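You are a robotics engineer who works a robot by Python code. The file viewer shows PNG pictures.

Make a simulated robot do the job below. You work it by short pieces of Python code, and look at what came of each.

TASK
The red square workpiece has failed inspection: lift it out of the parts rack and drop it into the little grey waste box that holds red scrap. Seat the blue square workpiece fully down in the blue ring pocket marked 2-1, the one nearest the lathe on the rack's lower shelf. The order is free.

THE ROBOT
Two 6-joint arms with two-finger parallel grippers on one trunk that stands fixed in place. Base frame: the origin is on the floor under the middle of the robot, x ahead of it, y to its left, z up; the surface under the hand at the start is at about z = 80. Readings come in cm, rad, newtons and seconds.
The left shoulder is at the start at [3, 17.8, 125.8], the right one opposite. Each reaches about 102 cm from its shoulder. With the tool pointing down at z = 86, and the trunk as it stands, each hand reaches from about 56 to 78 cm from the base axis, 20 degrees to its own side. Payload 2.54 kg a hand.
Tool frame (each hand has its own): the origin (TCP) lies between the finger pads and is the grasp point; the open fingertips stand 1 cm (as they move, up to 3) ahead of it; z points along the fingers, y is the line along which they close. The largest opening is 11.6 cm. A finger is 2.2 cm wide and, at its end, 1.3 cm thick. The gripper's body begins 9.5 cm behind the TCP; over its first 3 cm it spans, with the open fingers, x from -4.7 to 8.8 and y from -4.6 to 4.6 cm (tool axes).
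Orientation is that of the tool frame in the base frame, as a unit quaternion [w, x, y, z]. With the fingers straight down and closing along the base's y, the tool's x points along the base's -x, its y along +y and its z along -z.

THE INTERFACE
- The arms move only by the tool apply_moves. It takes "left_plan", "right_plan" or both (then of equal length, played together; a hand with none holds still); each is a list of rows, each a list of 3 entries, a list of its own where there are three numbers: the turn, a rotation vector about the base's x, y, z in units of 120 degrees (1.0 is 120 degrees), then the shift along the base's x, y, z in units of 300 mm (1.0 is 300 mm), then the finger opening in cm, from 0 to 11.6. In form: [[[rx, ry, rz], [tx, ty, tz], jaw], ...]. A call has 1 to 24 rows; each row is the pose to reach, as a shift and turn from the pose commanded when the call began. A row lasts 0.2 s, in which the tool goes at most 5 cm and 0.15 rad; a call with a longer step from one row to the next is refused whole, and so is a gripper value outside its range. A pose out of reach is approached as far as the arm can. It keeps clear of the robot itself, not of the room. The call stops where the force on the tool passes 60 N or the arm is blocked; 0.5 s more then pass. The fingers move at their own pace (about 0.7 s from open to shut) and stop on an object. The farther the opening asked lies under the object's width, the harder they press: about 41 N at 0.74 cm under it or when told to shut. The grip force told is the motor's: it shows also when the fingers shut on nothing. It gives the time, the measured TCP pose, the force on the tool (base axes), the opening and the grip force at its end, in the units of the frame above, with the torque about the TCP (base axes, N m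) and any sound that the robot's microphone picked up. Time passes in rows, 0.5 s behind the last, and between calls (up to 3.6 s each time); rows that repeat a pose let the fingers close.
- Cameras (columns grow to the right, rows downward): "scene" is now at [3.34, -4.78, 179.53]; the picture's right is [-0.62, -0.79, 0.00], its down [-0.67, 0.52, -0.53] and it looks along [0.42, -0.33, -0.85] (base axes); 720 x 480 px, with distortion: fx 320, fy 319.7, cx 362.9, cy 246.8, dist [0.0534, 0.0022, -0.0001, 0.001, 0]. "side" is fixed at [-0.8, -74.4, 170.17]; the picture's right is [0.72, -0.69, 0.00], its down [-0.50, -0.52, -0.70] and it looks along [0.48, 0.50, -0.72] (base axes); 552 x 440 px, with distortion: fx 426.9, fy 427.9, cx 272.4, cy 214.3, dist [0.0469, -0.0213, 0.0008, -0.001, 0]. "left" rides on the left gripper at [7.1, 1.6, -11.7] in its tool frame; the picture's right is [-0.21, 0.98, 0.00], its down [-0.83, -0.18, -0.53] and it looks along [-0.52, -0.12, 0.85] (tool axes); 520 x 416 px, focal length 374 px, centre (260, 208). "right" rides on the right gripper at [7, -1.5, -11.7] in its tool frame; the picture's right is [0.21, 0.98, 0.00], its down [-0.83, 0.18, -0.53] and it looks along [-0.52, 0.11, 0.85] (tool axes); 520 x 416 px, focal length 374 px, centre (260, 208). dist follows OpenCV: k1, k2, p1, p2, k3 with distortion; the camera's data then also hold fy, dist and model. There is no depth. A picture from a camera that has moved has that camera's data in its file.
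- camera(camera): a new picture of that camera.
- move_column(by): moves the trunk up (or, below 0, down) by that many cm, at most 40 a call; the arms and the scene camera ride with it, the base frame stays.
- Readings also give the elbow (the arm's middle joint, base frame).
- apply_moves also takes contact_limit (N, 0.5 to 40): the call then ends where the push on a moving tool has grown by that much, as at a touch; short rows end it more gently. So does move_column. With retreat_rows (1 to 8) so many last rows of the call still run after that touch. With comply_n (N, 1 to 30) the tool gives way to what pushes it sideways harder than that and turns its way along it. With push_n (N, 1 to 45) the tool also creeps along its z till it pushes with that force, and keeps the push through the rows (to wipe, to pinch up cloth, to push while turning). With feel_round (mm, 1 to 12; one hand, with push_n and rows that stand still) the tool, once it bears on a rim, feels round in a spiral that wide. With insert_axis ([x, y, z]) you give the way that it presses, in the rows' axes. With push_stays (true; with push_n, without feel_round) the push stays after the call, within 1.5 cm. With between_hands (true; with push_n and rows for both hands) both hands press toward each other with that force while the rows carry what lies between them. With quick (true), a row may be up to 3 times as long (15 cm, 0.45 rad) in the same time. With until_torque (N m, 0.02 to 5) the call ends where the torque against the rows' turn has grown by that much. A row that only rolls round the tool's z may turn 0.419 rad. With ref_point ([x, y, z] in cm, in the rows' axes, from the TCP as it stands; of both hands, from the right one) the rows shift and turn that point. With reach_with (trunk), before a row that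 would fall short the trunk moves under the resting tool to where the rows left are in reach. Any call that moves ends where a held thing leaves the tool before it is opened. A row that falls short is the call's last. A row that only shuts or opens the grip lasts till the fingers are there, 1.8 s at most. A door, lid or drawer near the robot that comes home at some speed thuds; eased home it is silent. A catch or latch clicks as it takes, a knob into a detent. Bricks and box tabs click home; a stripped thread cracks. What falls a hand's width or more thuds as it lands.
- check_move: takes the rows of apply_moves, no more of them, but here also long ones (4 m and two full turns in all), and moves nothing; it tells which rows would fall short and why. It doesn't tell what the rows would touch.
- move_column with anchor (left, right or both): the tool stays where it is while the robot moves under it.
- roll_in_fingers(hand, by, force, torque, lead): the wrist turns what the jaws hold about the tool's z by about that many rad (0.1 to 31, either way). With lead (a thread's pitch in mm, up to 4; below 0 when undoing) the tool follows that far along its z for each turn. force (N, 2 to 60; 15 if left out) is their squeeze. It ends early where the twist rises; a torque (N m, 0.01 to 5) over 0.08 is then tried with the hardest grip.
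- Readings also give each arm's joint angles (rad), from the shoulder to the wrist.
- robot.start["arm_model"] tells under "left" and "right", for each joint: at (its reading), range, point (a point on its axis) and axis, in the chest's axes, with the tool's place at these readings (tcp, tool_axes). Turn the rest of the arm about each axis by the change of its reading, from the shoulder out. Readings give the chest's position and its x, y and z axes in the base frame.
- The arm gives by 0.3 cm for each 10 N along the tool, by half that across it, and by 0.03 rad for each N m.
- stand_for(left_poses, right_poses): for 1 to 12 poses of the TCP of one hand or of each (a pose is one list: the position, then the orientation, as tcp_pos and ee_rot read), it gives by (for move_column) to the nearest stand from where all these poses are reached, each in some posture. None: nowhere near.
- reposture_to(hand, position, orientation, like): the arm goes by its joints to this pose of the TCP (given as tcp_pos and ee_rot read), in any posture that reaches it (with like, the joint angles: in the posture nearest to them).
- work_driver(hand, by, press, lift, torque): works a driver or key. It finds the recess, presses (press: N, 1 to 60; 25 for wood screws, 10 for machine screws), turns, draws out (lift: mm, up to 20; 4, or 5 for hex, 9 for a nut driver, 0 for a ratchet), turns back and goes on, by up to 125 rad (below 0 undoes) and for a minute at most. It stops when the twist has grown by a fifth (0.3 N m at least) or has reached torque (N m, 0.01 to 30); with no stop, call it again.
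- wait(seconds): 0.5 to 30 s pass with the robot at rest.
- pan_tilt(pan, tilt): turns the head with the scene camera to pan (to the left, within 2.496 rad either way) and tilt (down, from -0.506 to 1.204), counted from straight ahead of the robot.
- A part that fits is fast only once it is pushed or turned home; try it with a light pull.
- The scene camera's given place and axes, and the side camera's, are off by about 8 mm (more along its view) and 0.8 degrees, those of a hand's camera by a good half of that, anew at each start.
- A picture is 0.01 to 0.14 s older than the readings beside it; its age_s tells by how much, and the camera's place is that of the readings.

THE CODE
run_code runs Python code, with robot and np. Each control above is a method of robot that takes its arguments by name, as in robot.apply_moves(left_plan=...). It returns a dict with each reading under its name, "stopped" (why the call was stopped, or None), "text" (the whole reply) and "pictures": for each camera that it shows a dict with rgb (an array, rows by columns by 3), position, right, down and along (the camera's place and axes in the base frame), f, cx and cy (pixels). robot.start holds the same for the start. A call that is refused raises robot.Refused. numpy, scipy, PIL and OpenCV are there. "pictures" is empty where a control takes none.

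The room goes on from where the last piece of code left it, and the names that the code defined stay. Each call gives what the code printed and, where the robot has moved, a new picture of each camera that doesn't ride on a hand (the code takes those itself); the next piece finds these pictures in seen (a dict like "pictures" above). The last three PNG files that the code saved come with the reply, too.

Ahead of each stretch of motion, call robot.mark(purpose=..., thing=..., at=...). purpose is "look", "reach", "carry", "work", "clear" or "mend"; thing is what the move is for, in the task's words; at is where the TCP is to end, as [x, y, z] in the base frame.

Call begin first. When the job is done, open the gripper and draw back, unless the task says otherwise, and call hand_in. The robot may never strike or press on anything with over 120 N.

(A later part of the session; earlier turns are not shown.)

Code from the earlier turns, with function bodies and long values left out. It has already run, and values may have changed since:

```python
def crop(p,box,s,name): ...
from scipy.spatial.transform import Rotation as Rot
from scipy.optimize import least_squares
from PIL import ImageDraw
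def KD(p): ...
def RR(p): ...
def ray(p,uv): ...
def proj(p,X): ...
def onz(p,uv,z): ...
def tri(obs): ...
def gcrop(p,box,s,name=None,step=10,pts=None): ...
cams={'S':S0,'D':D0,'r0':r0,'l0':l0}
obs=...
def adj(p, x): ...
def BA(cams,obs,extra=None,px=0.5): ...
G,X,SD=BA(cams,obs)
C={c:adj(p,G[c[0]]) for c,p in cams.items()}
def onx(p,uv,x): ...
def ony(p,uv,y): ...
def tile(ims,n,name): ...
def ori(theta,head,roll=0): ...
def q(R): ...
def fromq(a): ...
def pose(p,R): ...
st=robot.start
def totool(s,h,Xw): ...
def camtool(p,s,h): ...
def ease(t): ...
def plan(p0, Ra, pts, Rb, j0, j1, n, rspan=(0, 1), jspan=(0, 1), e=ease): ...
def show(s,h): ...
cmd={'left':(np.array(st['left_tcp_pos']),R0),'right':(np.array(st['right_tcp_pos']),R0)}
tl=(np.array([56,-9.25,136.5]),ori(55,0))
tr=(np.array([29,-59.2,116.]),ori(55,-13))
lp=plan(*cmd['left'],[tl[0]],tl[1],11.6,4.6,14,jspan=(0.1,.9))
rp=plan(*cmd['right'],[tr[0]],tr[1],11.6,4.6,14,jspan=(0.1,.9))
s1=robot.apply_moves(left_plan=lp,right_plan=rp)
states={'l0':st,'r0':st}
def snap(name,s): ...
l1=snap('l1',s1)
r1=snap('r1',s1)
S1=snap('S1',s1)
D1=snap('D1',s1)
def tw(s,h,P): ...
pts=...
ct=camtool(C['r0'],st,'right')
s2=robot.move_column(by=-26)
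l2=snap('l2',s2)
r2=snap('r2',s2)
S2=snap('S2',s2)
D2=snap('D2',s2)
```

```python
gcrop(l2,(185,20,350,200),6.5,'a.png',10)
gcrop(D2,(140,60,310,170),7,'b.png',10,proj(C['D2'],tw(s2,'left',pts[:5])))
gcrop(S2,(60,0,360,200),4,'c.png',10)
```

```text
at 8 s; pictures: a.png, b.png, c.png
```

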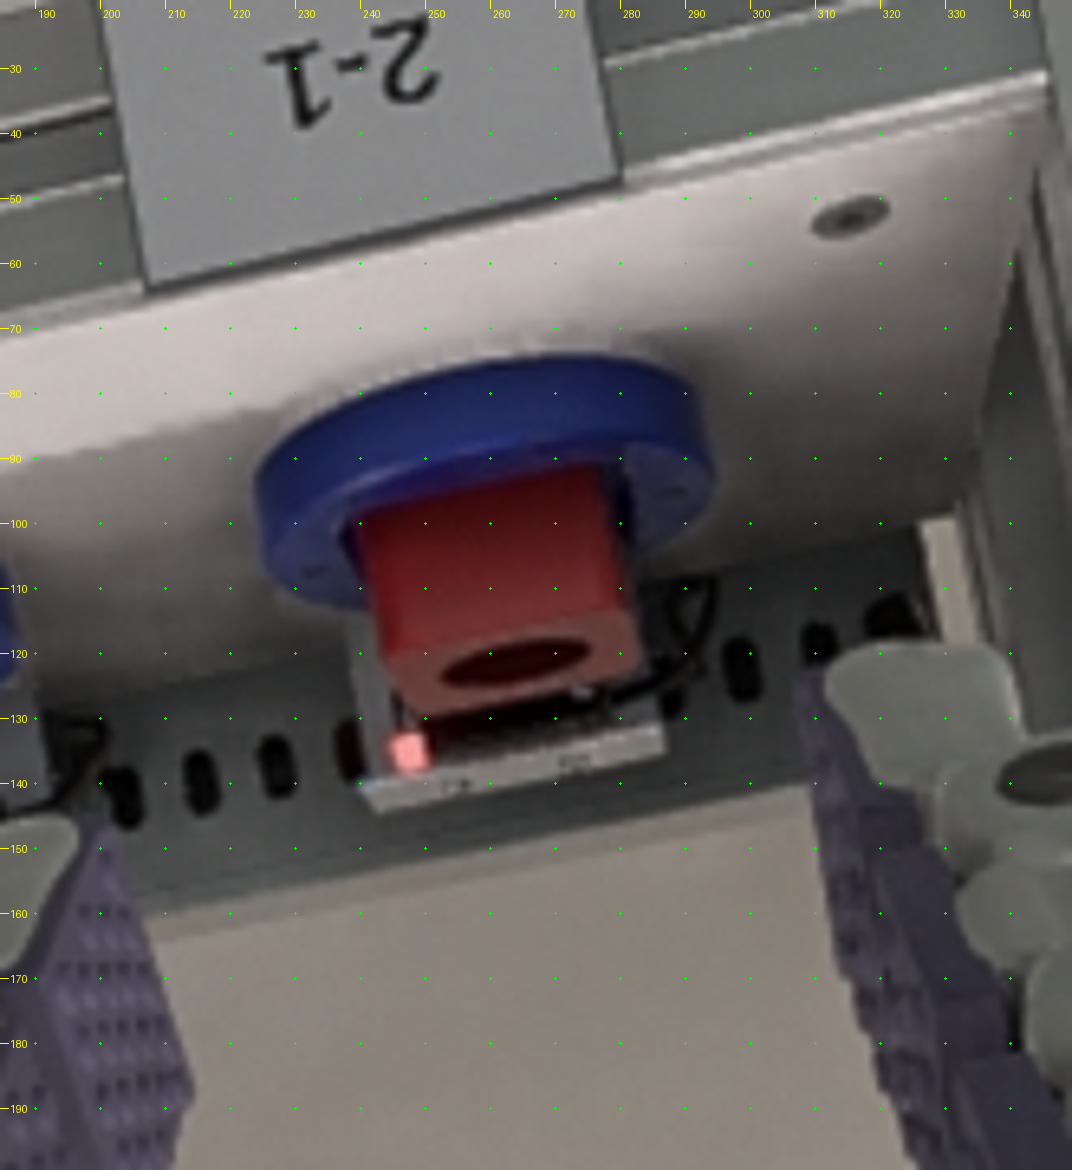

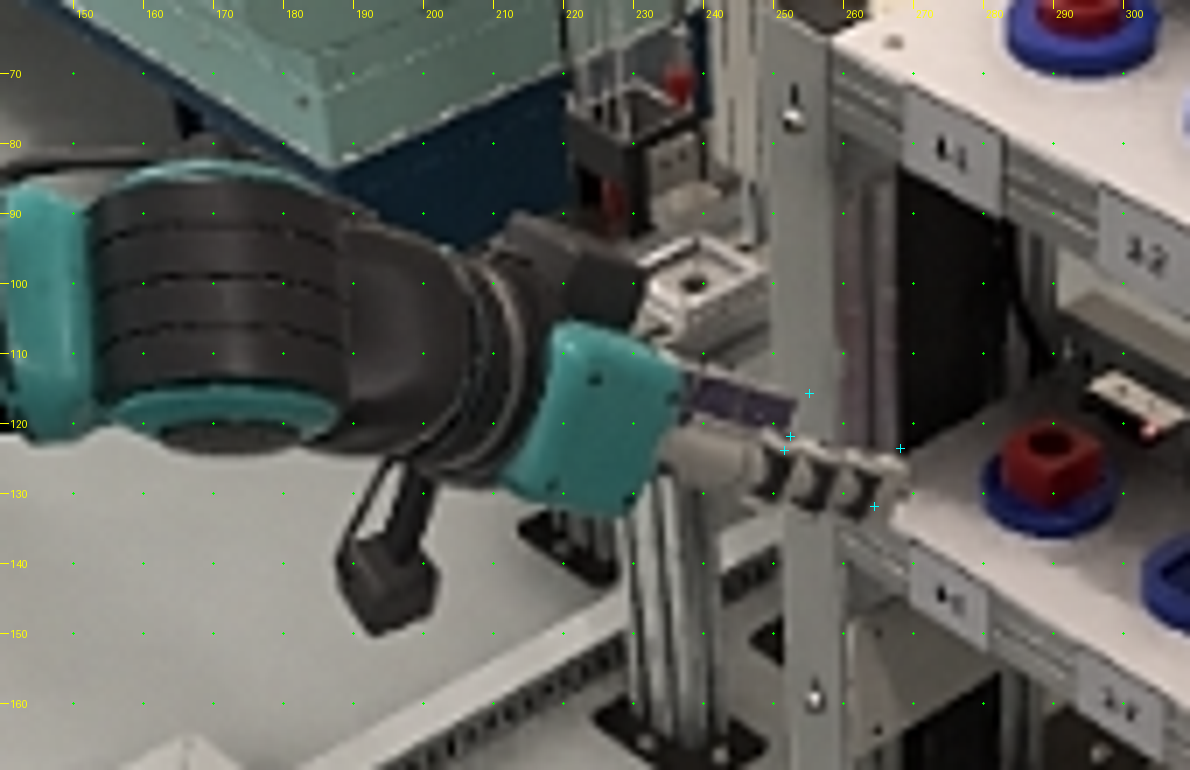

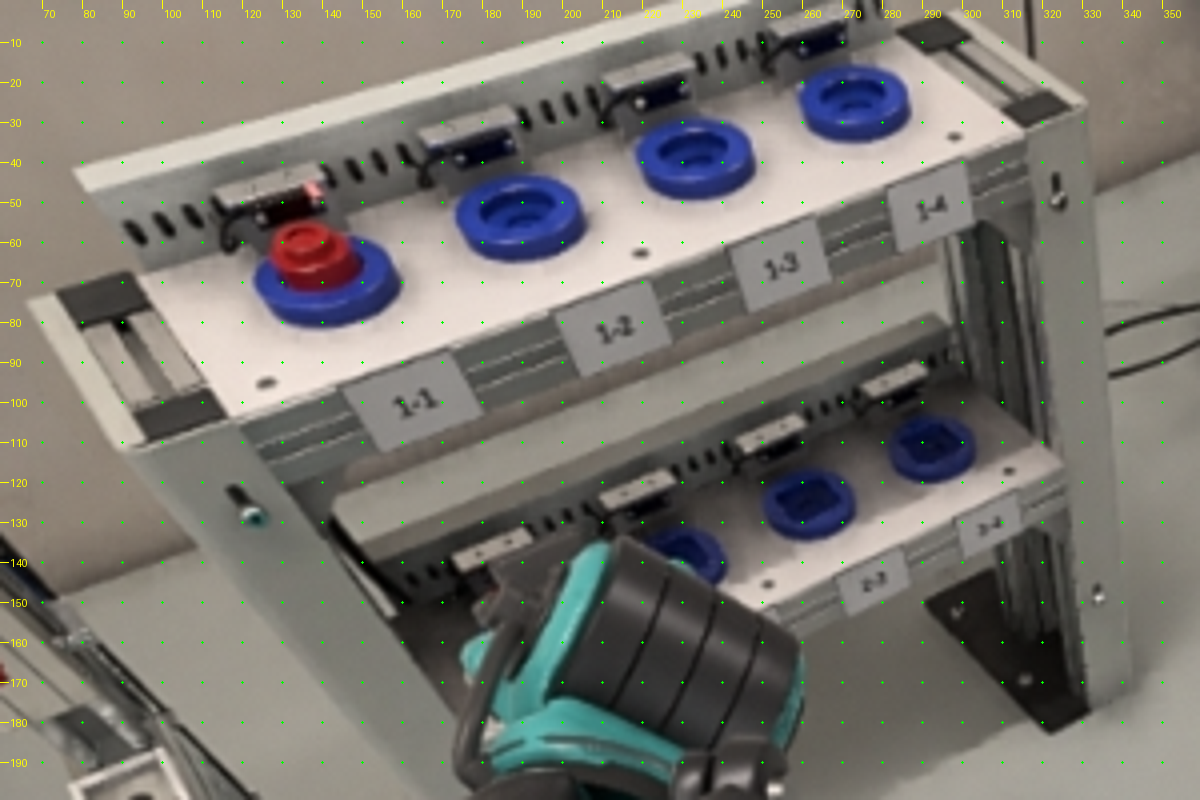

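```python
gcrop(r2,(155,30,345,235),5.5,'a.png',10)
gcrop(D2,(240,350,400,440),7,'b.png',10,proj(C['D2'],tw(s2,'right',pts[:5])))
gcrop(S2,(380,20,560,230),5,'c.png',10)
```

```text
at 8 s; pictures: a.png, b.png, c.png
```

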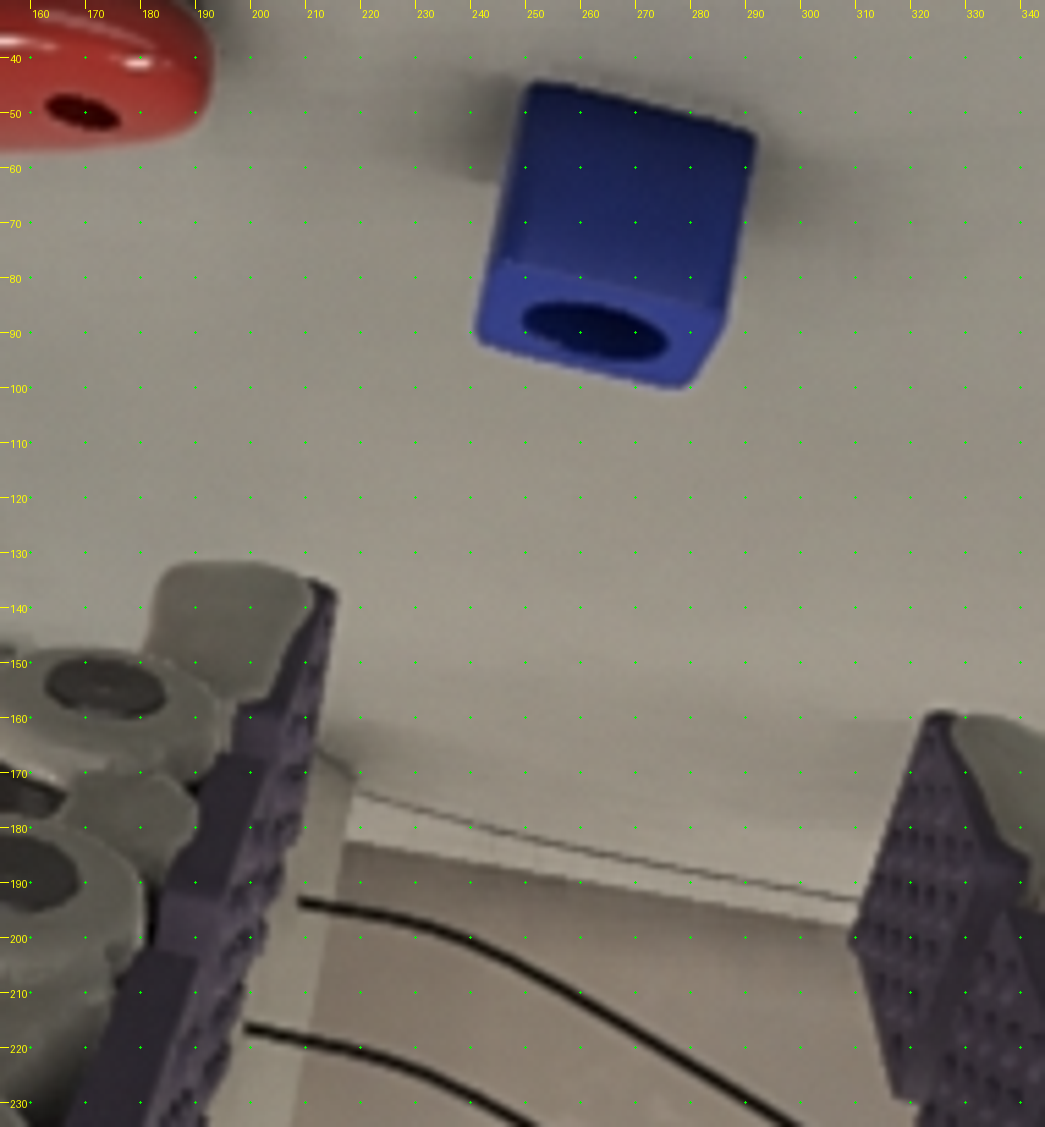

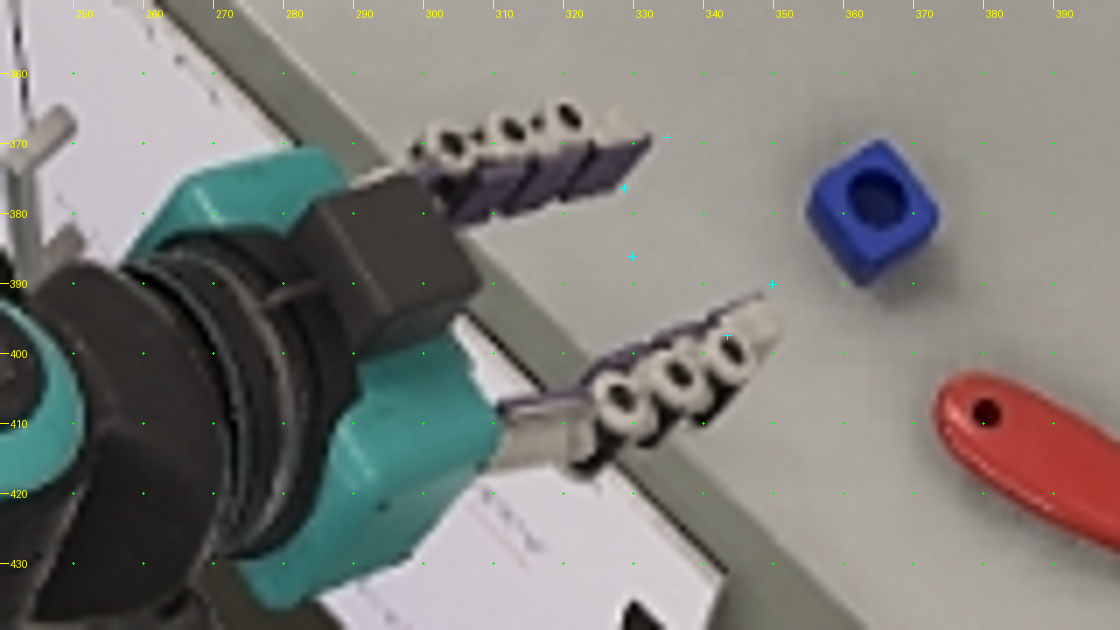

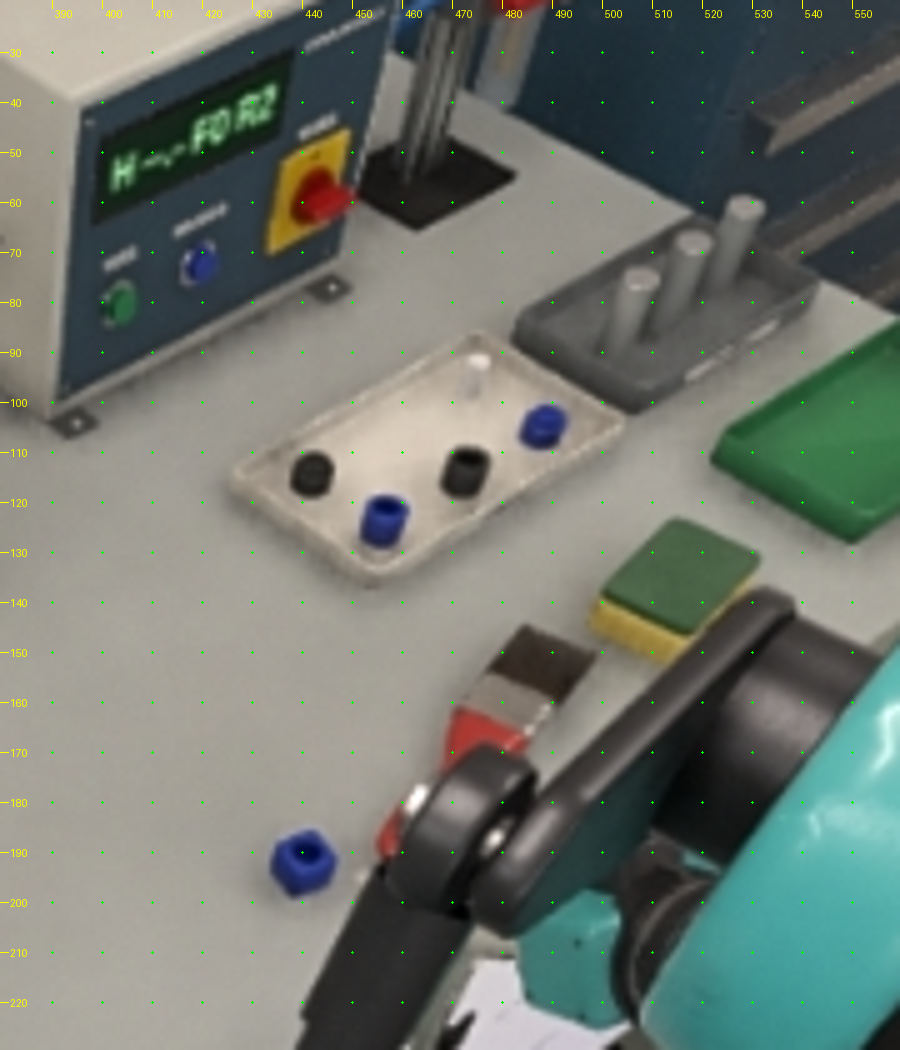

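```python
def add(k,**kw): obs.setdefault(k,{}).update(kw)
add('lL',l2=(315.3,52.9));add('red',l2=(263.9,121.5));add('lM',l2=(80.3,106.2),S2=(251.5,145.5),D=(311.9,156.9))
add('led',l2=(247.4,134.9),r0=(374.4,334.6),S=(232.6,210.6),D=(303.8,120.6))
add('a1',l2=(328.3,304.9),l0=(243.8,158.5),S2=(155.3,112.8),D=(268.6,83))
add('a2',l2=(251.2,316.6),l0=(185.3,170.5),S2=(180.5,103),D=(282.4,90.8))
add('a3',l2=(337.8,357),l0=(243.5,178.3),S2=(145.3,95.8),D=(268.6,71.8))
add('a4',l2=(259.9,367.8),l0=(178,191),S2=(172.3,87.5),D=(282.6,79))
add('tL',S2=(126,95.3),D=(267.1,65.5));add('tM',S2=(219.8,62.8));add('tR',S2=(298,33.5));add('lR',S2=(311.8,117.3),r1=(472.5,149));add('fR',S2=(315.8,169.5),r2=(447.4,186.2))
add('bLt',S2=(122.8,128),D=(252.8,76.1));add('bRt',S2=(324.3,49.3),r1=(423.5,256.5));add('bRl',S2=(334,148.3),r2=(422.8,254.5),r1=(455.5,53.5))
add('blue',S2=(441.1,190.1),r2=(262.7,89.5));add('bround',S2=(457.1,120.5));add('brush',r2=(169.6,49.9))
add('tled',D=(308.1,54),l0=(220,309.2),l1=(232,50),S=(205.7,163.5),S2=(137.8,46.8))
add('rr',l0=(230.8,276.3),l1=(244,25),S2=(135.5,59),D=(294,55.9))
add('bb',r1=(152,45.5),r2=(122.8,182.4),S2=(420.1,72.3))
def cv_(xy,s,b=(0,0)): return (b[0]+xy[0]/s-.5,b[1]+xy[1]/s-.5)
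# tool-fixed observations: (cam, hand, state, kind, sx, sy, uv)
tob=[]
for k,(a,b) in enumerate(zip([(839,333),(882,405),(944,509)],[(384,423),(340,507),(275,622)])):
    tob+= [('l2','left',s2,k,1,1,cv_(a,2.4)),('l2','left',s2,k,1,-1,cv_(b,2.4))]
for k,(b,a) in enumerate(zip([(417,372),(374,453),(311,569)],[(878,463),(925,555),(990,687)])):
    tob+= [('r2','right',s2,k,1,1,cv_(a,2.4)),('r2','right',s2,k,1,-1,cv_(b,2.4))]
for k,(a,b) in enumerate(zip([(568,117),(511,130),(452,143)],[(733,354),(681,376),(622,401)])):
    tob+= [('D','right',s2,k,-1,1,cv_(a,7,(240,350))),('D','right',s2,k,-1,-1,cv_(b,7,(240,350)))]
for k,(a,b) in enumerate(zip([(696,179),(635,181),(570,183)],[(885,408),(827,420),(768,433)])):
    tob+= [('D','right',s1,k,-1,1,cv_(a,6,(220,260))),('D','right',s1,k,-1,-1,cv_(b,6,(220,260)))]
tob+=[('D','right',s2,3,-1,1,cv_((652,135),7,(240,350))),('D','right',s2,3,1,1,cv_((612,187),7,(240,350))),
('D','right',s1,3,-1,1,cv_((786,211),6,(220,260))),('D','right',s1,3,1,1,cv_((739,272),6,(220,260))),
('r2','right',s2,3,1,1,(322.8,158.8)),('r2','right',s2,3,-1,1,(308.5,200)),('r2','right',s2,3,1,-1,(215.8,136.3)),
('l2','left',s2,3,1,-1,(201,144.7)),('l2','left',s2,3,-1,-1,(214.7,187.3)),('l2','left',s2,3,1,1,(306.5,123)),
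('D','left',s2,3,-1,1,cv_((797,399),7,(140,60)))]
def fproj(p,Xw):
    Xc=(np.atleast_2d(Xw)-p['position'])@RR(p).T;x=Xc[:,0]/Xc[:,2];y=Xc[:,1]/Xc[:,2]
    if 'dist' in p:
        k1,k2,p1,p2,k3=p['dist'];r2_=x*x+y*y;g=1+k1*r2_+k2*r2_**2
        x,y=x*g+2*p1*x*y+p2*(r2_+2*x*x),y*g+p1*(r2_+2*y*y)+2*p2*x*y
    return np.c_[x*p['f']+p['cx'],y*p.get('fy',p['f'])+p['cy']]
def BA2(px=0.5):
    groups=['S','D','r','l'];names=list(obs)
    used=sorted({c for o in obs.values() for c in o}|{t[0] for t in tob});per=[c for c in used if c[0]!='D']
    X0=np.array([tri([(C[c],uv) for c,uv in obs[k].items()])[0] for k in names])
    T0=np.array([[1.2,1.3,0],[1.2,1.3,-2.3],[1.2,1.3,-4.6],[1.05,0,2.9]])
    n1=24;n2=n1+6*len(per);n3=n2+12
    def un(v):
        G={g:v[6*i:6*i+6] for i,g in enumerate(groups)};E=dict(zip(per,v[n1:n2].reshape(-1,6)))
        return G,E,v[n2:n3].reshape(4,3),dict(zip(names,v[n3:].reshape(-1,3)))
    def f(v,lab=None):
        G,E,T,X=un(v);Cg={c:adj(cams[c],G[c[0]]) for c in used};Cc={c:adj(Cg[c],E[c]) if c in E else Cg[c] for c in used};r=[]
        for k in names:
            for c,uv in obs[k].items():
                e=fproj(Cc[c],X[k])[0]-uv;r+=list(e/px)
                if lab is not None and np.abs(e).max()>1: lab.append((k,c,e))
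        for c,h,s,k,sx,sy,uv in tob:
            Pw=tw(s,h,[sx*T[k,0],sy*(s[h+'_opening']/2+T[k,1]),T[k,2]])
            e=fproj(Cg[c],Pw)[0]-uv;r+=list(e/(px*(1.5 if k==3 or c=='D' else 1)))
            if lab is not None and np.abs(e).max()>1: lab.append((k,h,sx,sy,c,e))
        for g in groups:
            s=1 if g in 'SD' else .55
            r+=list(G[g][:3]/(np.radians(.5)*s))+list(G[g][3:]/(np.array([.45,.45,.7])*s))
        for c in per: r+=list(E[c][:3]/np.radians(.1))+list(E[c][3:]/.05)
        r+=[T[3,1]/.03,(T[3,2]-2.9)/.2]
        return np.array(r)
    s=least_squares(f,np.r_[np.concatenate([G[g] for g in groups]),np.zeros(n2-n1),T0.ravel(),X0.ravel()],loss='soft_l1',f_scale=2,x_scale='jac')
    lab=[];f(s.x,lab);print('cost',s.cost,len(s.fun)-len(s.x),lab)
    sd=np.sqrt(np.diag(np.linalg.pinv(s.jac.T@s.jac)))
    return un(s.x),un(sd)
(G,E,T,X),(Gs,_,Ts,SD)=BA2()
for g in G: print(g,np.degrees(G[g][:3]),G[g][3:],Gs[g][3:])
for g in E: print(g,np.degrees(E[g][:3]),E[g][3:])
print(T,Ts)
for k in X: print(k,X[k],SD[k])
def updC():
    for c,p in cams.items():
        C[c]=adj(p,G[c[0]])
        if c in E: C[c]=adj(C[c],E[c])
updC()
```

```text
cost 50.85541599879814 198 [('bRl', 'S', array([-0.242,  1.017])), ('bRl', 'D', array([0.5 , 1.01]))]
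S [ 0.604 -0.084 -0.167] [0.088 0.181 0.178] [0.241 0.219 0.154]
D [ 0.642 -0.309 -0.367] [ 0.197 -0.015 -0.05 ] [0.155 0.134 0.126]
r [0.507 0.161 0.229] [-0.205 -0.271 -0.236] [0.029 0.068 0.082]
l [-0.171 -0.145  0.234] [ 0.108  0.705 -0.263] [0.035 0.067 0.081]
S [ 0.014 -0.013 -0.014] [ 0.003 -0.001  0.002]
S2 [0.007 0.009 0.007] [-0.002  0.003 -0.001]
l0 [ 0.048 -0.032 -0.018] [ 0.001  0.018 -0.026]
l1 [-0.076  0.042  0.011] [-0.019 -0.026 -0.01 ]
l2 [-0.035 -0.001  0.009] [ 0.001 -0.013 -0.001]
r0 [ 0.028 -0.028  0.019] [0.027 0.012 0.03 ]
r1 [ 0.054  0.004 -0.063] [ 0.012  0.03  -0.022]
r2 [0.035 0.038 0.026] [-0.024  0.001  0.017]
[[ 1.139  1.28   0.225]
 [ 1.13   1.34  -2.181]
 [ 1.142  1.397 -4.612]
 [ 1.072  0.011  2.753]] [[0.05  0.03  0.123]
 [0.052 0.03  0.113]
 [0.055 0.031 0.104]
 [0.016 0.017 0.1  ]]
tL [ 65.163  -4.984 120.378] [0.094 0.052 0.118]
tM [ 65.123 -20.997 120.433] [0.132 0.071 0.105]
tR [ 65.163 -37.526 120.452] [0.154 0.061 0.119]
lL [ 65.13   -5.022 101.995] [0.11  0.065 0.093]
lM [ 65.162 -20.984 101.977] [0.098 0.064 0.089]
lR [ 65.116 -37.57  102.074] [0.13  0.069 0.12 ]
fL [65.822 -4.266 80.556] [0.162 0.113 0.232]
fR [ 69.43  -38.352  80.687] [0.159 0.094 0.151]
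red [ 69.103  -9.206 104.448] [0.133 0.066 0.093]
bLt [ 63.48   -1.638 116.89 ] [0.092 0.059 0.132]
bLl [63.371 -1.67  91.001] [0.139 0.1   0.229]
bRt [ 63.451 -42.035 116.913] [0.117 0.059 0.096]
bRl [ 63.584 -42.029  90.763] [0.123 0.072 0.118]
boxFL [ 52.071 -12.419  83.752] [0.187 0.163 0.329]
boxFR [ 54.121 -22.966  83.472] [0.178 0.119 0.305]
boxNR [ 47.075 -24.239  83.448] [0.156 0.117 0.313]
boxNL [ 45.11  -13.766  83.698] [0.142 0.135 0.276]
blue [ 38.57  -61.529  82.29 ] [0.142 0.06  0.105]
brush [ 36.274 -67.23   81.535] [0.144 0.078 0.112]
bround [ 56.576 -86.975  82.794] [0.22  0.136 0.266]
led [ 72.758 -10.971 104.243] [0.14  0.071 0.099]
a1 [ 63.625  -7.146 117.191] [0.072 0.049 0.08 ]
a2 [ 63.665 -11.637 117.191] [0.073 0.048 0.08 ]
a3 [ 63.701  -7.135 120.156] [0.069 0.048 0.084]
a4 [ 63.696 -11.653 120.152] [0.07  0.047 0.083]
tled [ 72.611 -10.926 122.783] [0.137 0.059 0.111]
rr [ 69.755  -9.364 122.584] [0.113 0.052 0.104]
bb [ 79.225 -90.145  87.624] [0.352 0.234 0.201]
at 8 s; pictures: none, as the robot has not moved
```

```python
cA=camtool(C['D'],s1,'right');cB=camtool(C['D'],s2,'right');cC=camtool(C['D'],s2,'left')
for n,a,b,c in [('back+y',(290.2,285.0),(284.6,378.2),(213.9,89.5)),('front+y',(307.8,284.8),(298.5,374.4),(221.6,91.2)),('front-y',(321.7,303.2),(308.5,390.1),(232.1,97.5)),('back-y',(304,304.7),(294.8,394.9),(223.5,95.2))]:
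    print(n,tri([(cA,a),(cB,b),(cC,c)]),tri([(cA,a),(cB,b)])[0])
def rsq(w,r,n=6):
    out=[]
    for k,(sx,sy) in enumerate([(1,1),(-1,1),(-1,-1),(1,-1)]):
        a=np.radians(90*k+np.linspace(0,90,n));out+=list(np.c_[sx*(w/2-r)+r*np.cos(a),sy*(w/2-r)+r*np.sin(a)])
    return np.array(out)
def circ(d,n=48):
    a=np.linspace(0,2*np.pi,n,endpoint=False);return np.c_[np.cos(a),np.sin(a)]*d/2
def place(xy,c,z,yaw=0):
    return Rot.from_euler('z',yaw,degrees=True).apply(np.c_[xy,np.zeros(len(xy))])+[c[0],c[1],z]
def overlay(p,box,s,loops,name=None,gain=1.):
    rgb=np.clip(255*(p['rgb']/255.)**(1/gain),0,255).astype(np.uint8)
    im=gcrop(rgb,box,s,None,10);d=ImageDraw.Draw(im)
    for Lp in loops:
        uv=(fproj(p,Lp)-box[:2]+.5)*s;d.line([tuple(u) for u in uv]+[tuple(uv[0])],fill='yellow')
    if name: im.save(name)
    return im
c=X['red']
overlay(C['l2'],(210,60,310,145),10,[place(rsq(2.75,.3),c,c[2]),place(circ(1.65),c,c[2]),place(circ(5.2),c,102.0),place(circ(5.2),c,102.8),place(rsq(3.2,.3),c,102.8)],'a.png',1.5)
c=X['blue']
overlay(C['r2'],(225,30,305,110),11,[place(rsq(2.75,.3),c,c[2],-13),place(circ(1.65),c,c[2]),place(rsq(2.75,.3),c,c[2]-2.2,-13)],'b.png',1.5)
```

```text
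back+y (array([ -4.675,   1.381, -14.182]), [array([-0.2,  0.6]), array([ 0.6, -0.3]), array([-0.5, -0. ])]) [ -4.99    1.185 -14.641]
front+y (array([ -4.946,   1.233, -11.517]), [array([-1.2, -0.6]), array([-0.9,  0.3]), array([ 1.4, -0. ])]) [ -4.691   1.364 -10.969]
front-y (array([ -4.766,  -1.646, -11.197]), [array([-0.3, -0.4]), array([-0.3,  0.2]), array([0.3, 0. ])]) [ -4.571  -1.544 -10.882]
back-y (array([ -4.642,  -1.649, -14.192]), [array([0.4, 0.5]), array([ 0.7, -0.2]), array([-0.9,  0. ])]) [ -4.876  -1.757 -14.598]
at 8 s; pictures: a.png, b.png
```

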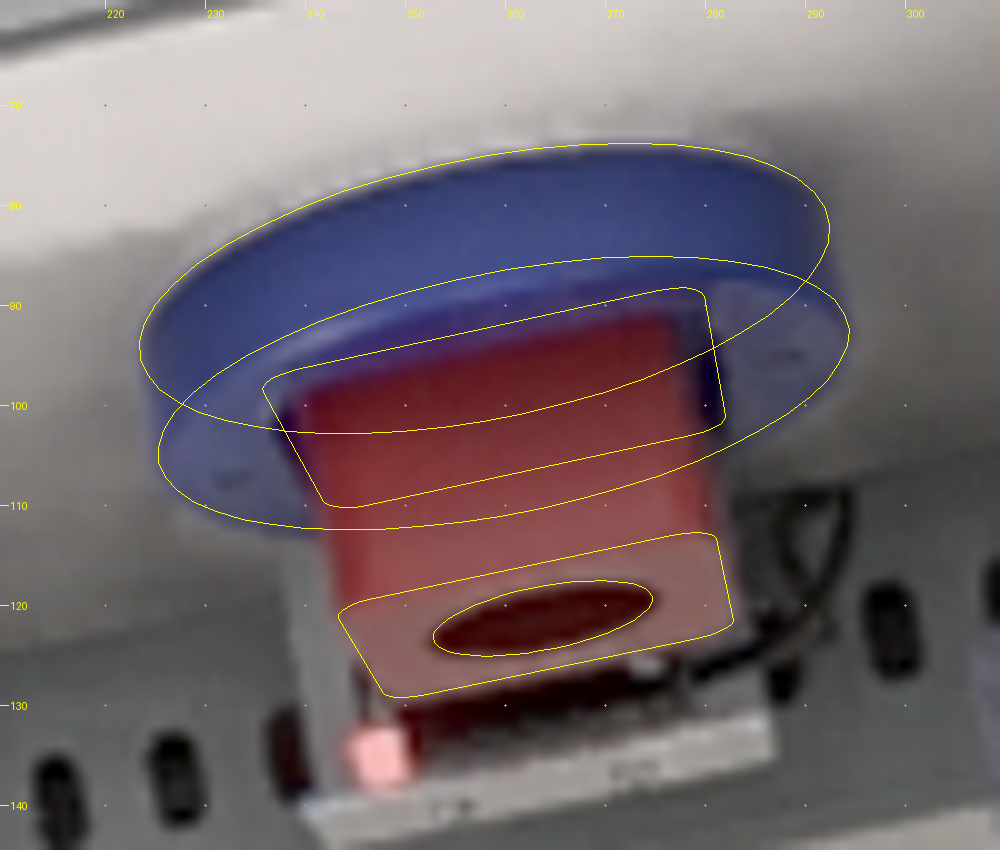

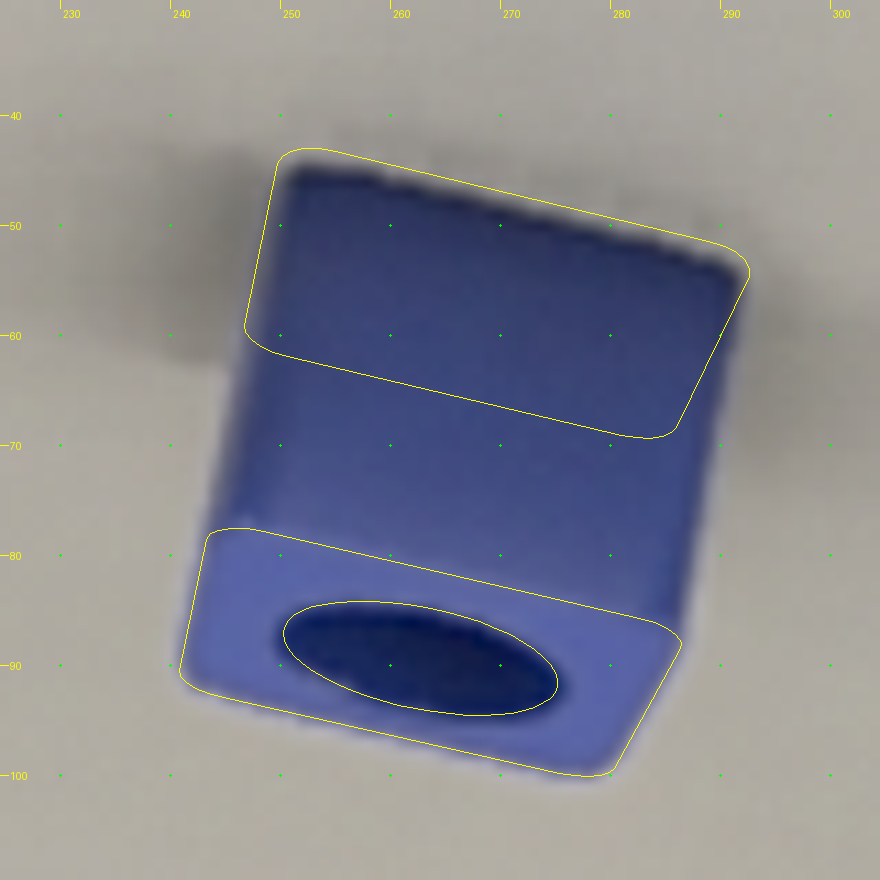

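```python
def cur(s,h): return np.array(s[h+'_tcp_pos']),fromq(s[h+'_ee_rot'])
tg=np.array([67.65,-9.2,105.85])
lp=plan(*cur(s2,'left'),[[64,-9.2,107.9],tg],ori(55,0),4.6,4.6,12)
print(robot.check_move(left_plan=lp)['text'])
robot.mark(purpose='reach',thing='red square workpiece',at=list(tg))
s3=robot.apply_moves(left_plan=lp)
show(s3,'left');show(s3,'right')
l3=snap('l3',s3);D3=snap('D3',s3)
c=X['red']
overlay(C['l3'],(170,80,350,220),6,[place(rsq(2.75,.3),c,c[2]),place(circ(1.65),c,c[2]),place(circ(5.2),c,102.0),place(circ(5.2),c,102.9),place(rsq(3.1,.3),c,102.9)],'a.png',1.3)
gcrop(D3,(200,50,340,170),8,'b.png')
```

```text
every row is in reach
left stop: None pos [67.61, -9.23, 105.8] tilt 54.77 head -0.31 yz -0.10 F [0.2, -1.1, 0.4] M [-0.04, -0.02, 0.01] open 4.57 grip 0.1
right stop: None pos [28.9, -59.03, 90.15] tilt 54.78 head -12.95 yz -0.02 F [0.0, -0.6, 0.5] M [-0.02, 0.02, -0.03] open 4.62 grip 0.0
at 11 s; pictures: scene, side, a.png, b.png
```

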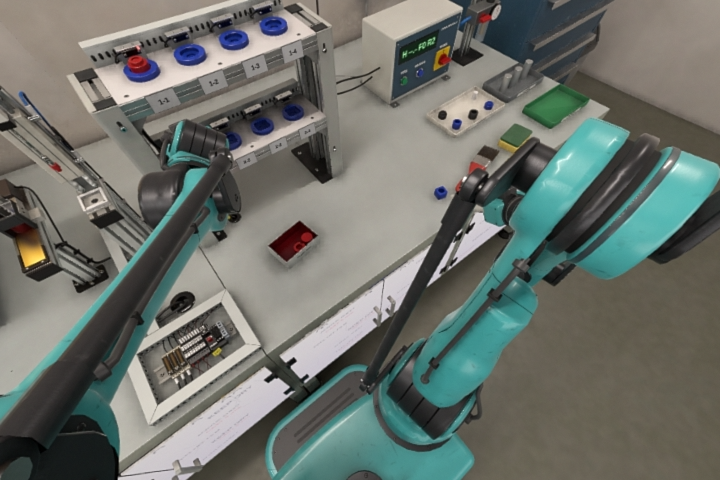

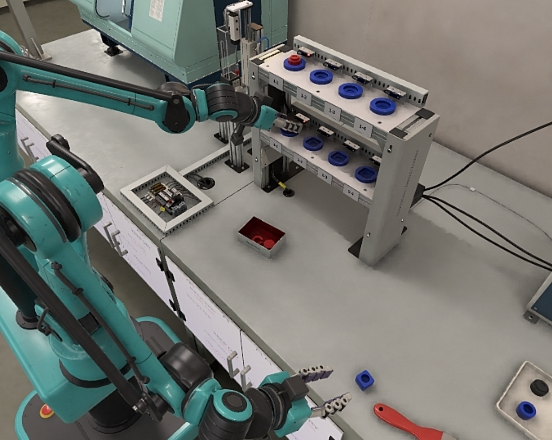

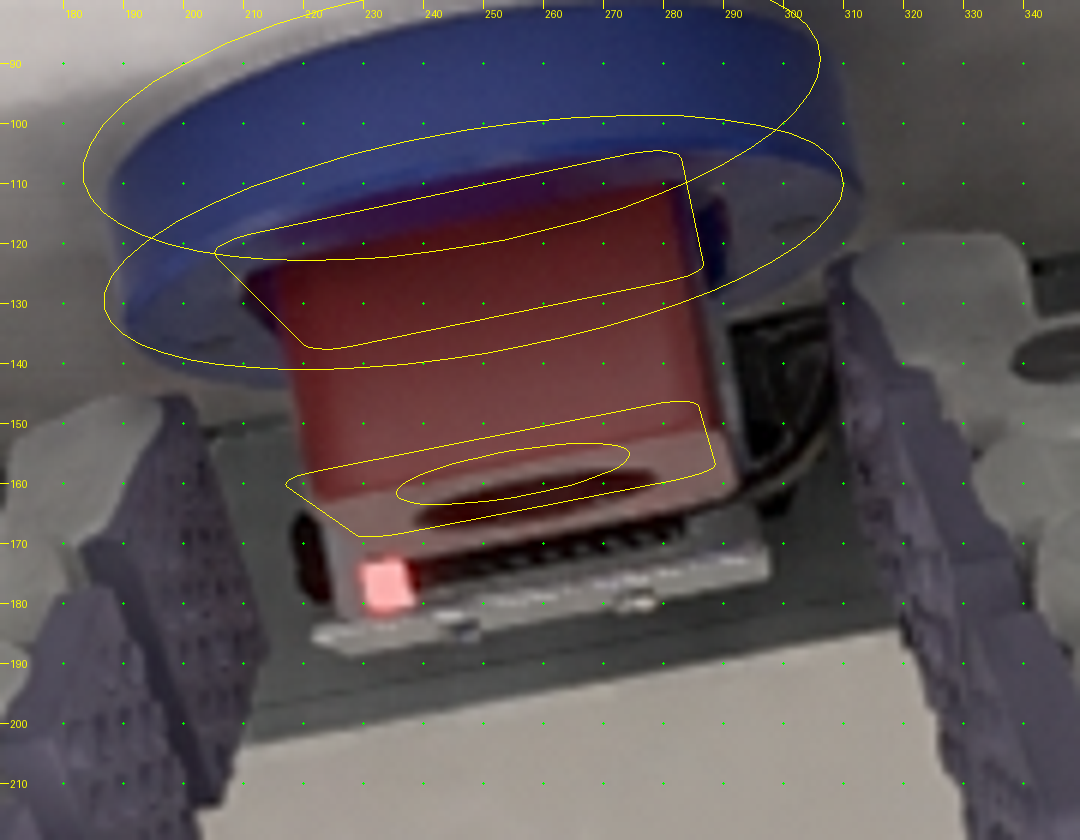

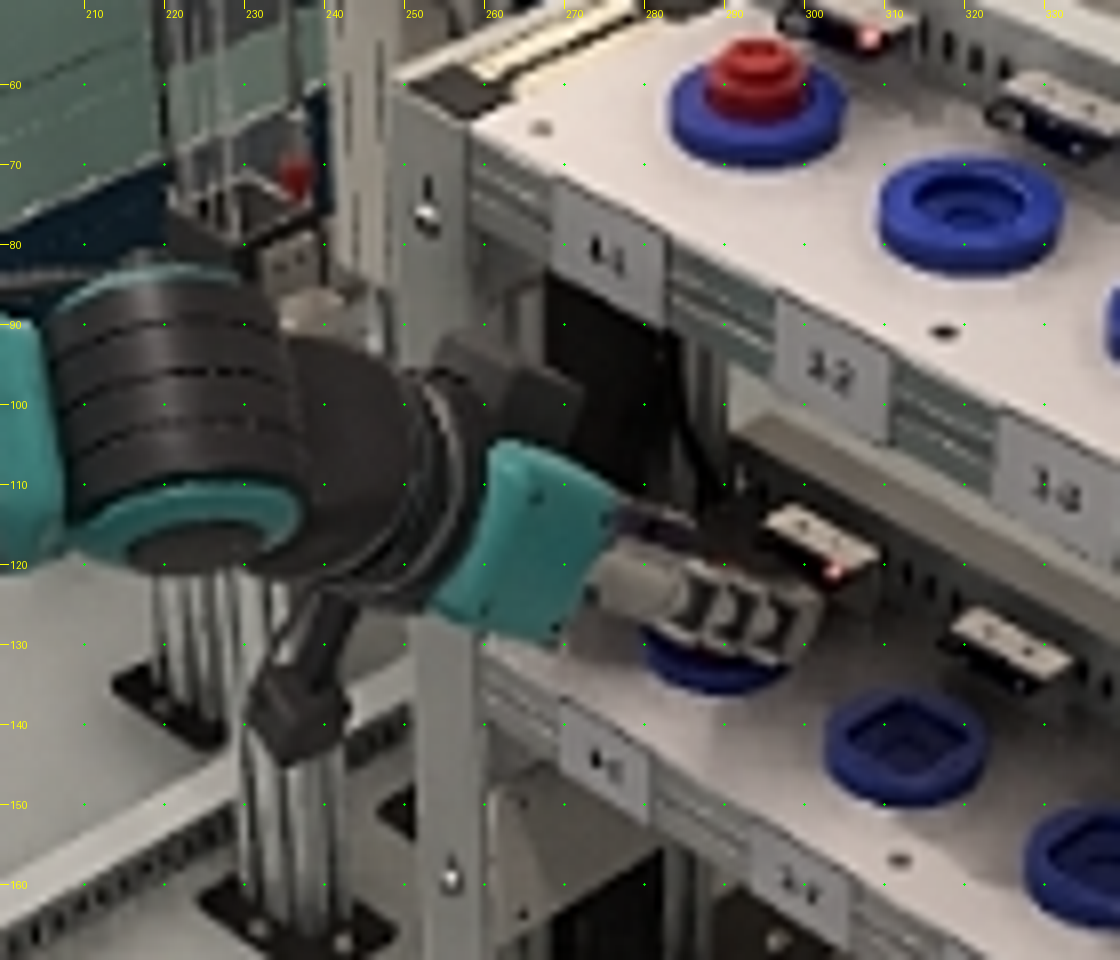

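```python
robot.mark(purpose='reach',thing='red square workpiece',at=[67.6,-9.15,105.8])
s4=robot.apply_moves(left_plan=[[[0,0,0],[0,0.08/30,0],3.6],[[0,0,0],[0,0.08/30,0],2.15]])
show(s4,'left')
l4=snap('l4',s4)
gcrop(l4,(170,70,350,220),6,'a.png')
def rows_from(p0,Ra,pts,Rs,jaws):
    return [[[float(v) for v in (Rb*Ra.inv()).as_rotvec()/np.radians(120)],[float(v) for v in (np.array(p)-p0)/30],float(j)] for p,Rb,j in zip(pts,Rs,jaws)]
def bez(P,ss):
    from math import comb
    P=np.array(P,float);ts=np.linspace(0,1,600);m=len(P)-1
    B=sum(comb(m,i)*((1-ts)**(m-i)*ts**i)[:,None]*P[i] for i in range(m+1))
    sl=np.r_[0,np.cumsum(np.linalg.norm(np.diff(B,axis=0),axis=1))]
    return [np.array([np.interp(s*sl[-1],sl,B[:,i]) for i in range(3)]) for s in ss]
p0,Ra=cur(s4,'left')
drop=np.array([48.25,-15.7,87.0])
up=[p0+[0,0,d] for d in (.15,.45,.8)]+[p0+[-.08,0,1.15]]
n=19;tt=np.arange(1,n+1)/n;ss=0.85*ease(tt)+0.15*(1-(1-tt)**2)
pp=up+bez([up[-1],p0+[-6,0,3.2],[50,-9.8,110],[48.25,-15.7,100],drop],ss)
print(np.array(pp))
lp=rows_from(p0,Ra,pp,[Ra]*len(pp),[2.15]*len(pp))
ck=robot.check_move(left_plan=lp)['text'];print(ck)
if 2.35<s4['left_opening']<2.9 and s4['left_grasp_force']>10 and ck.startswith('every row'):
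    robot.mark(purpose='carry',thing='red square workpiece',at=list(drop))
    s5=robot.apply_moves(left_plan=lp);show(s5,'left');print(s5['text'])
    l5=snap('l5',s5);D5=snap('D5',s5)
    gcrop(l5,(0,0,520,416),2,'b.png',20);gcrop(D5,(200,170,320,280),8,'c.png')
```

```text
left stop: None pos [67.62, -9.18, 105.74] tilt 55.18 head -0.36 yz -0.20 F [-1.2, -0.8, 0.8] M [0.02, -0.02, 0.02] open 2.83 grip 32.2
[[ 67.62   -9.18  105.89 ]
 [ 67.62   -9.18  106.19 ]
 [ 67.62   -9.18  106.54 ]
 [ 67.54   -9.18  106.89 ]
 [ 66.791  -9.184 107.132]
 [ 65.627  -9.207 107.448]
 [ 64.087  -9.275 107.76 ]
 [ 62.22   -9.42  107.98 ]
 [ 60.09   -9.682 107.997]
 [ 57.798 -10.102 107.681]
 [ 55.497 -10.706 106.894]
 [ 53.397 -11.475 105.556]
 [ 51.68  -12.328 103.717]
 [ 50.408 -13.165 101.541]
 [ 49.534 -13.91   99.207]
 [ 48.967 -14.523  96.858]
 [ 48.619 -14.992  94.599]
 [ 48.421 -15.322  92.515]
 [ 48.318 -15.529  90.678]
 [ 48.271 -15.641  89.15 ]
 [ 48.254 -15.687  87.991]
 [ 48.25  -15.699  87.257]
 [ 48.25  -15.7    87.   ]]
every row is in reach
left stop: None pos [48.2, -15.64, 87.08] tilt 55.03 head -0.26 yz -0.25 F [0.0, 0.1, -0.5] M [-0.01, 0.01, -0.01] open 2.83 grip 31.8
time_s: 16.9
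left_tcp_pos: [48.2, -15.64, 87.08]
left_ee_rot: [0.462, 0.001, 0.887, -0.003]
left_wrist_force: [0.0, 0.1, -0.5]
left_moment: [-0.01, 0.01, -0.01]
left_opening: 2.83
left_grasp_force: 31.8
left_joint angles: [-0.923, 0.51, 0.0, 2.691, -0.848, 1.047, 1.162]
left_elbow: [13.53, 4.08, 130.53]
right_tcp_pos: [28.9, -59.03, 90.14]
right_ee_rot: [0.457, 0.1, 0.882, -0.052]
right_wrist_force: [0.4, 0.0, 0.5]
right_moment: [0.03, 0.0, 0.0]
right_opening: 4.62
right_grasp_force: 0.1
right_joint angles: [1.401, 0.337, 0.0, 2.649, 0.92, 1.25, -1.339]
right_elbow: [5.03, -29.2, 132.97]
left joints allow a turn about the tool's z of: [4.189, -1.745]
trunk travel left (down, up): [-4.6, 49.4]
chest position: [0.13, -0.21, 99.74]
chest axes: [[1.0, 0.0, -0.0015], [0.0, 1.0, 0.0021], [0.0015, -0.0021, 1.0]]
head pan, tilt: [-0.663, 1.007]
at 17 s; pictures: scene, side, a.png, b.png, c.png
```

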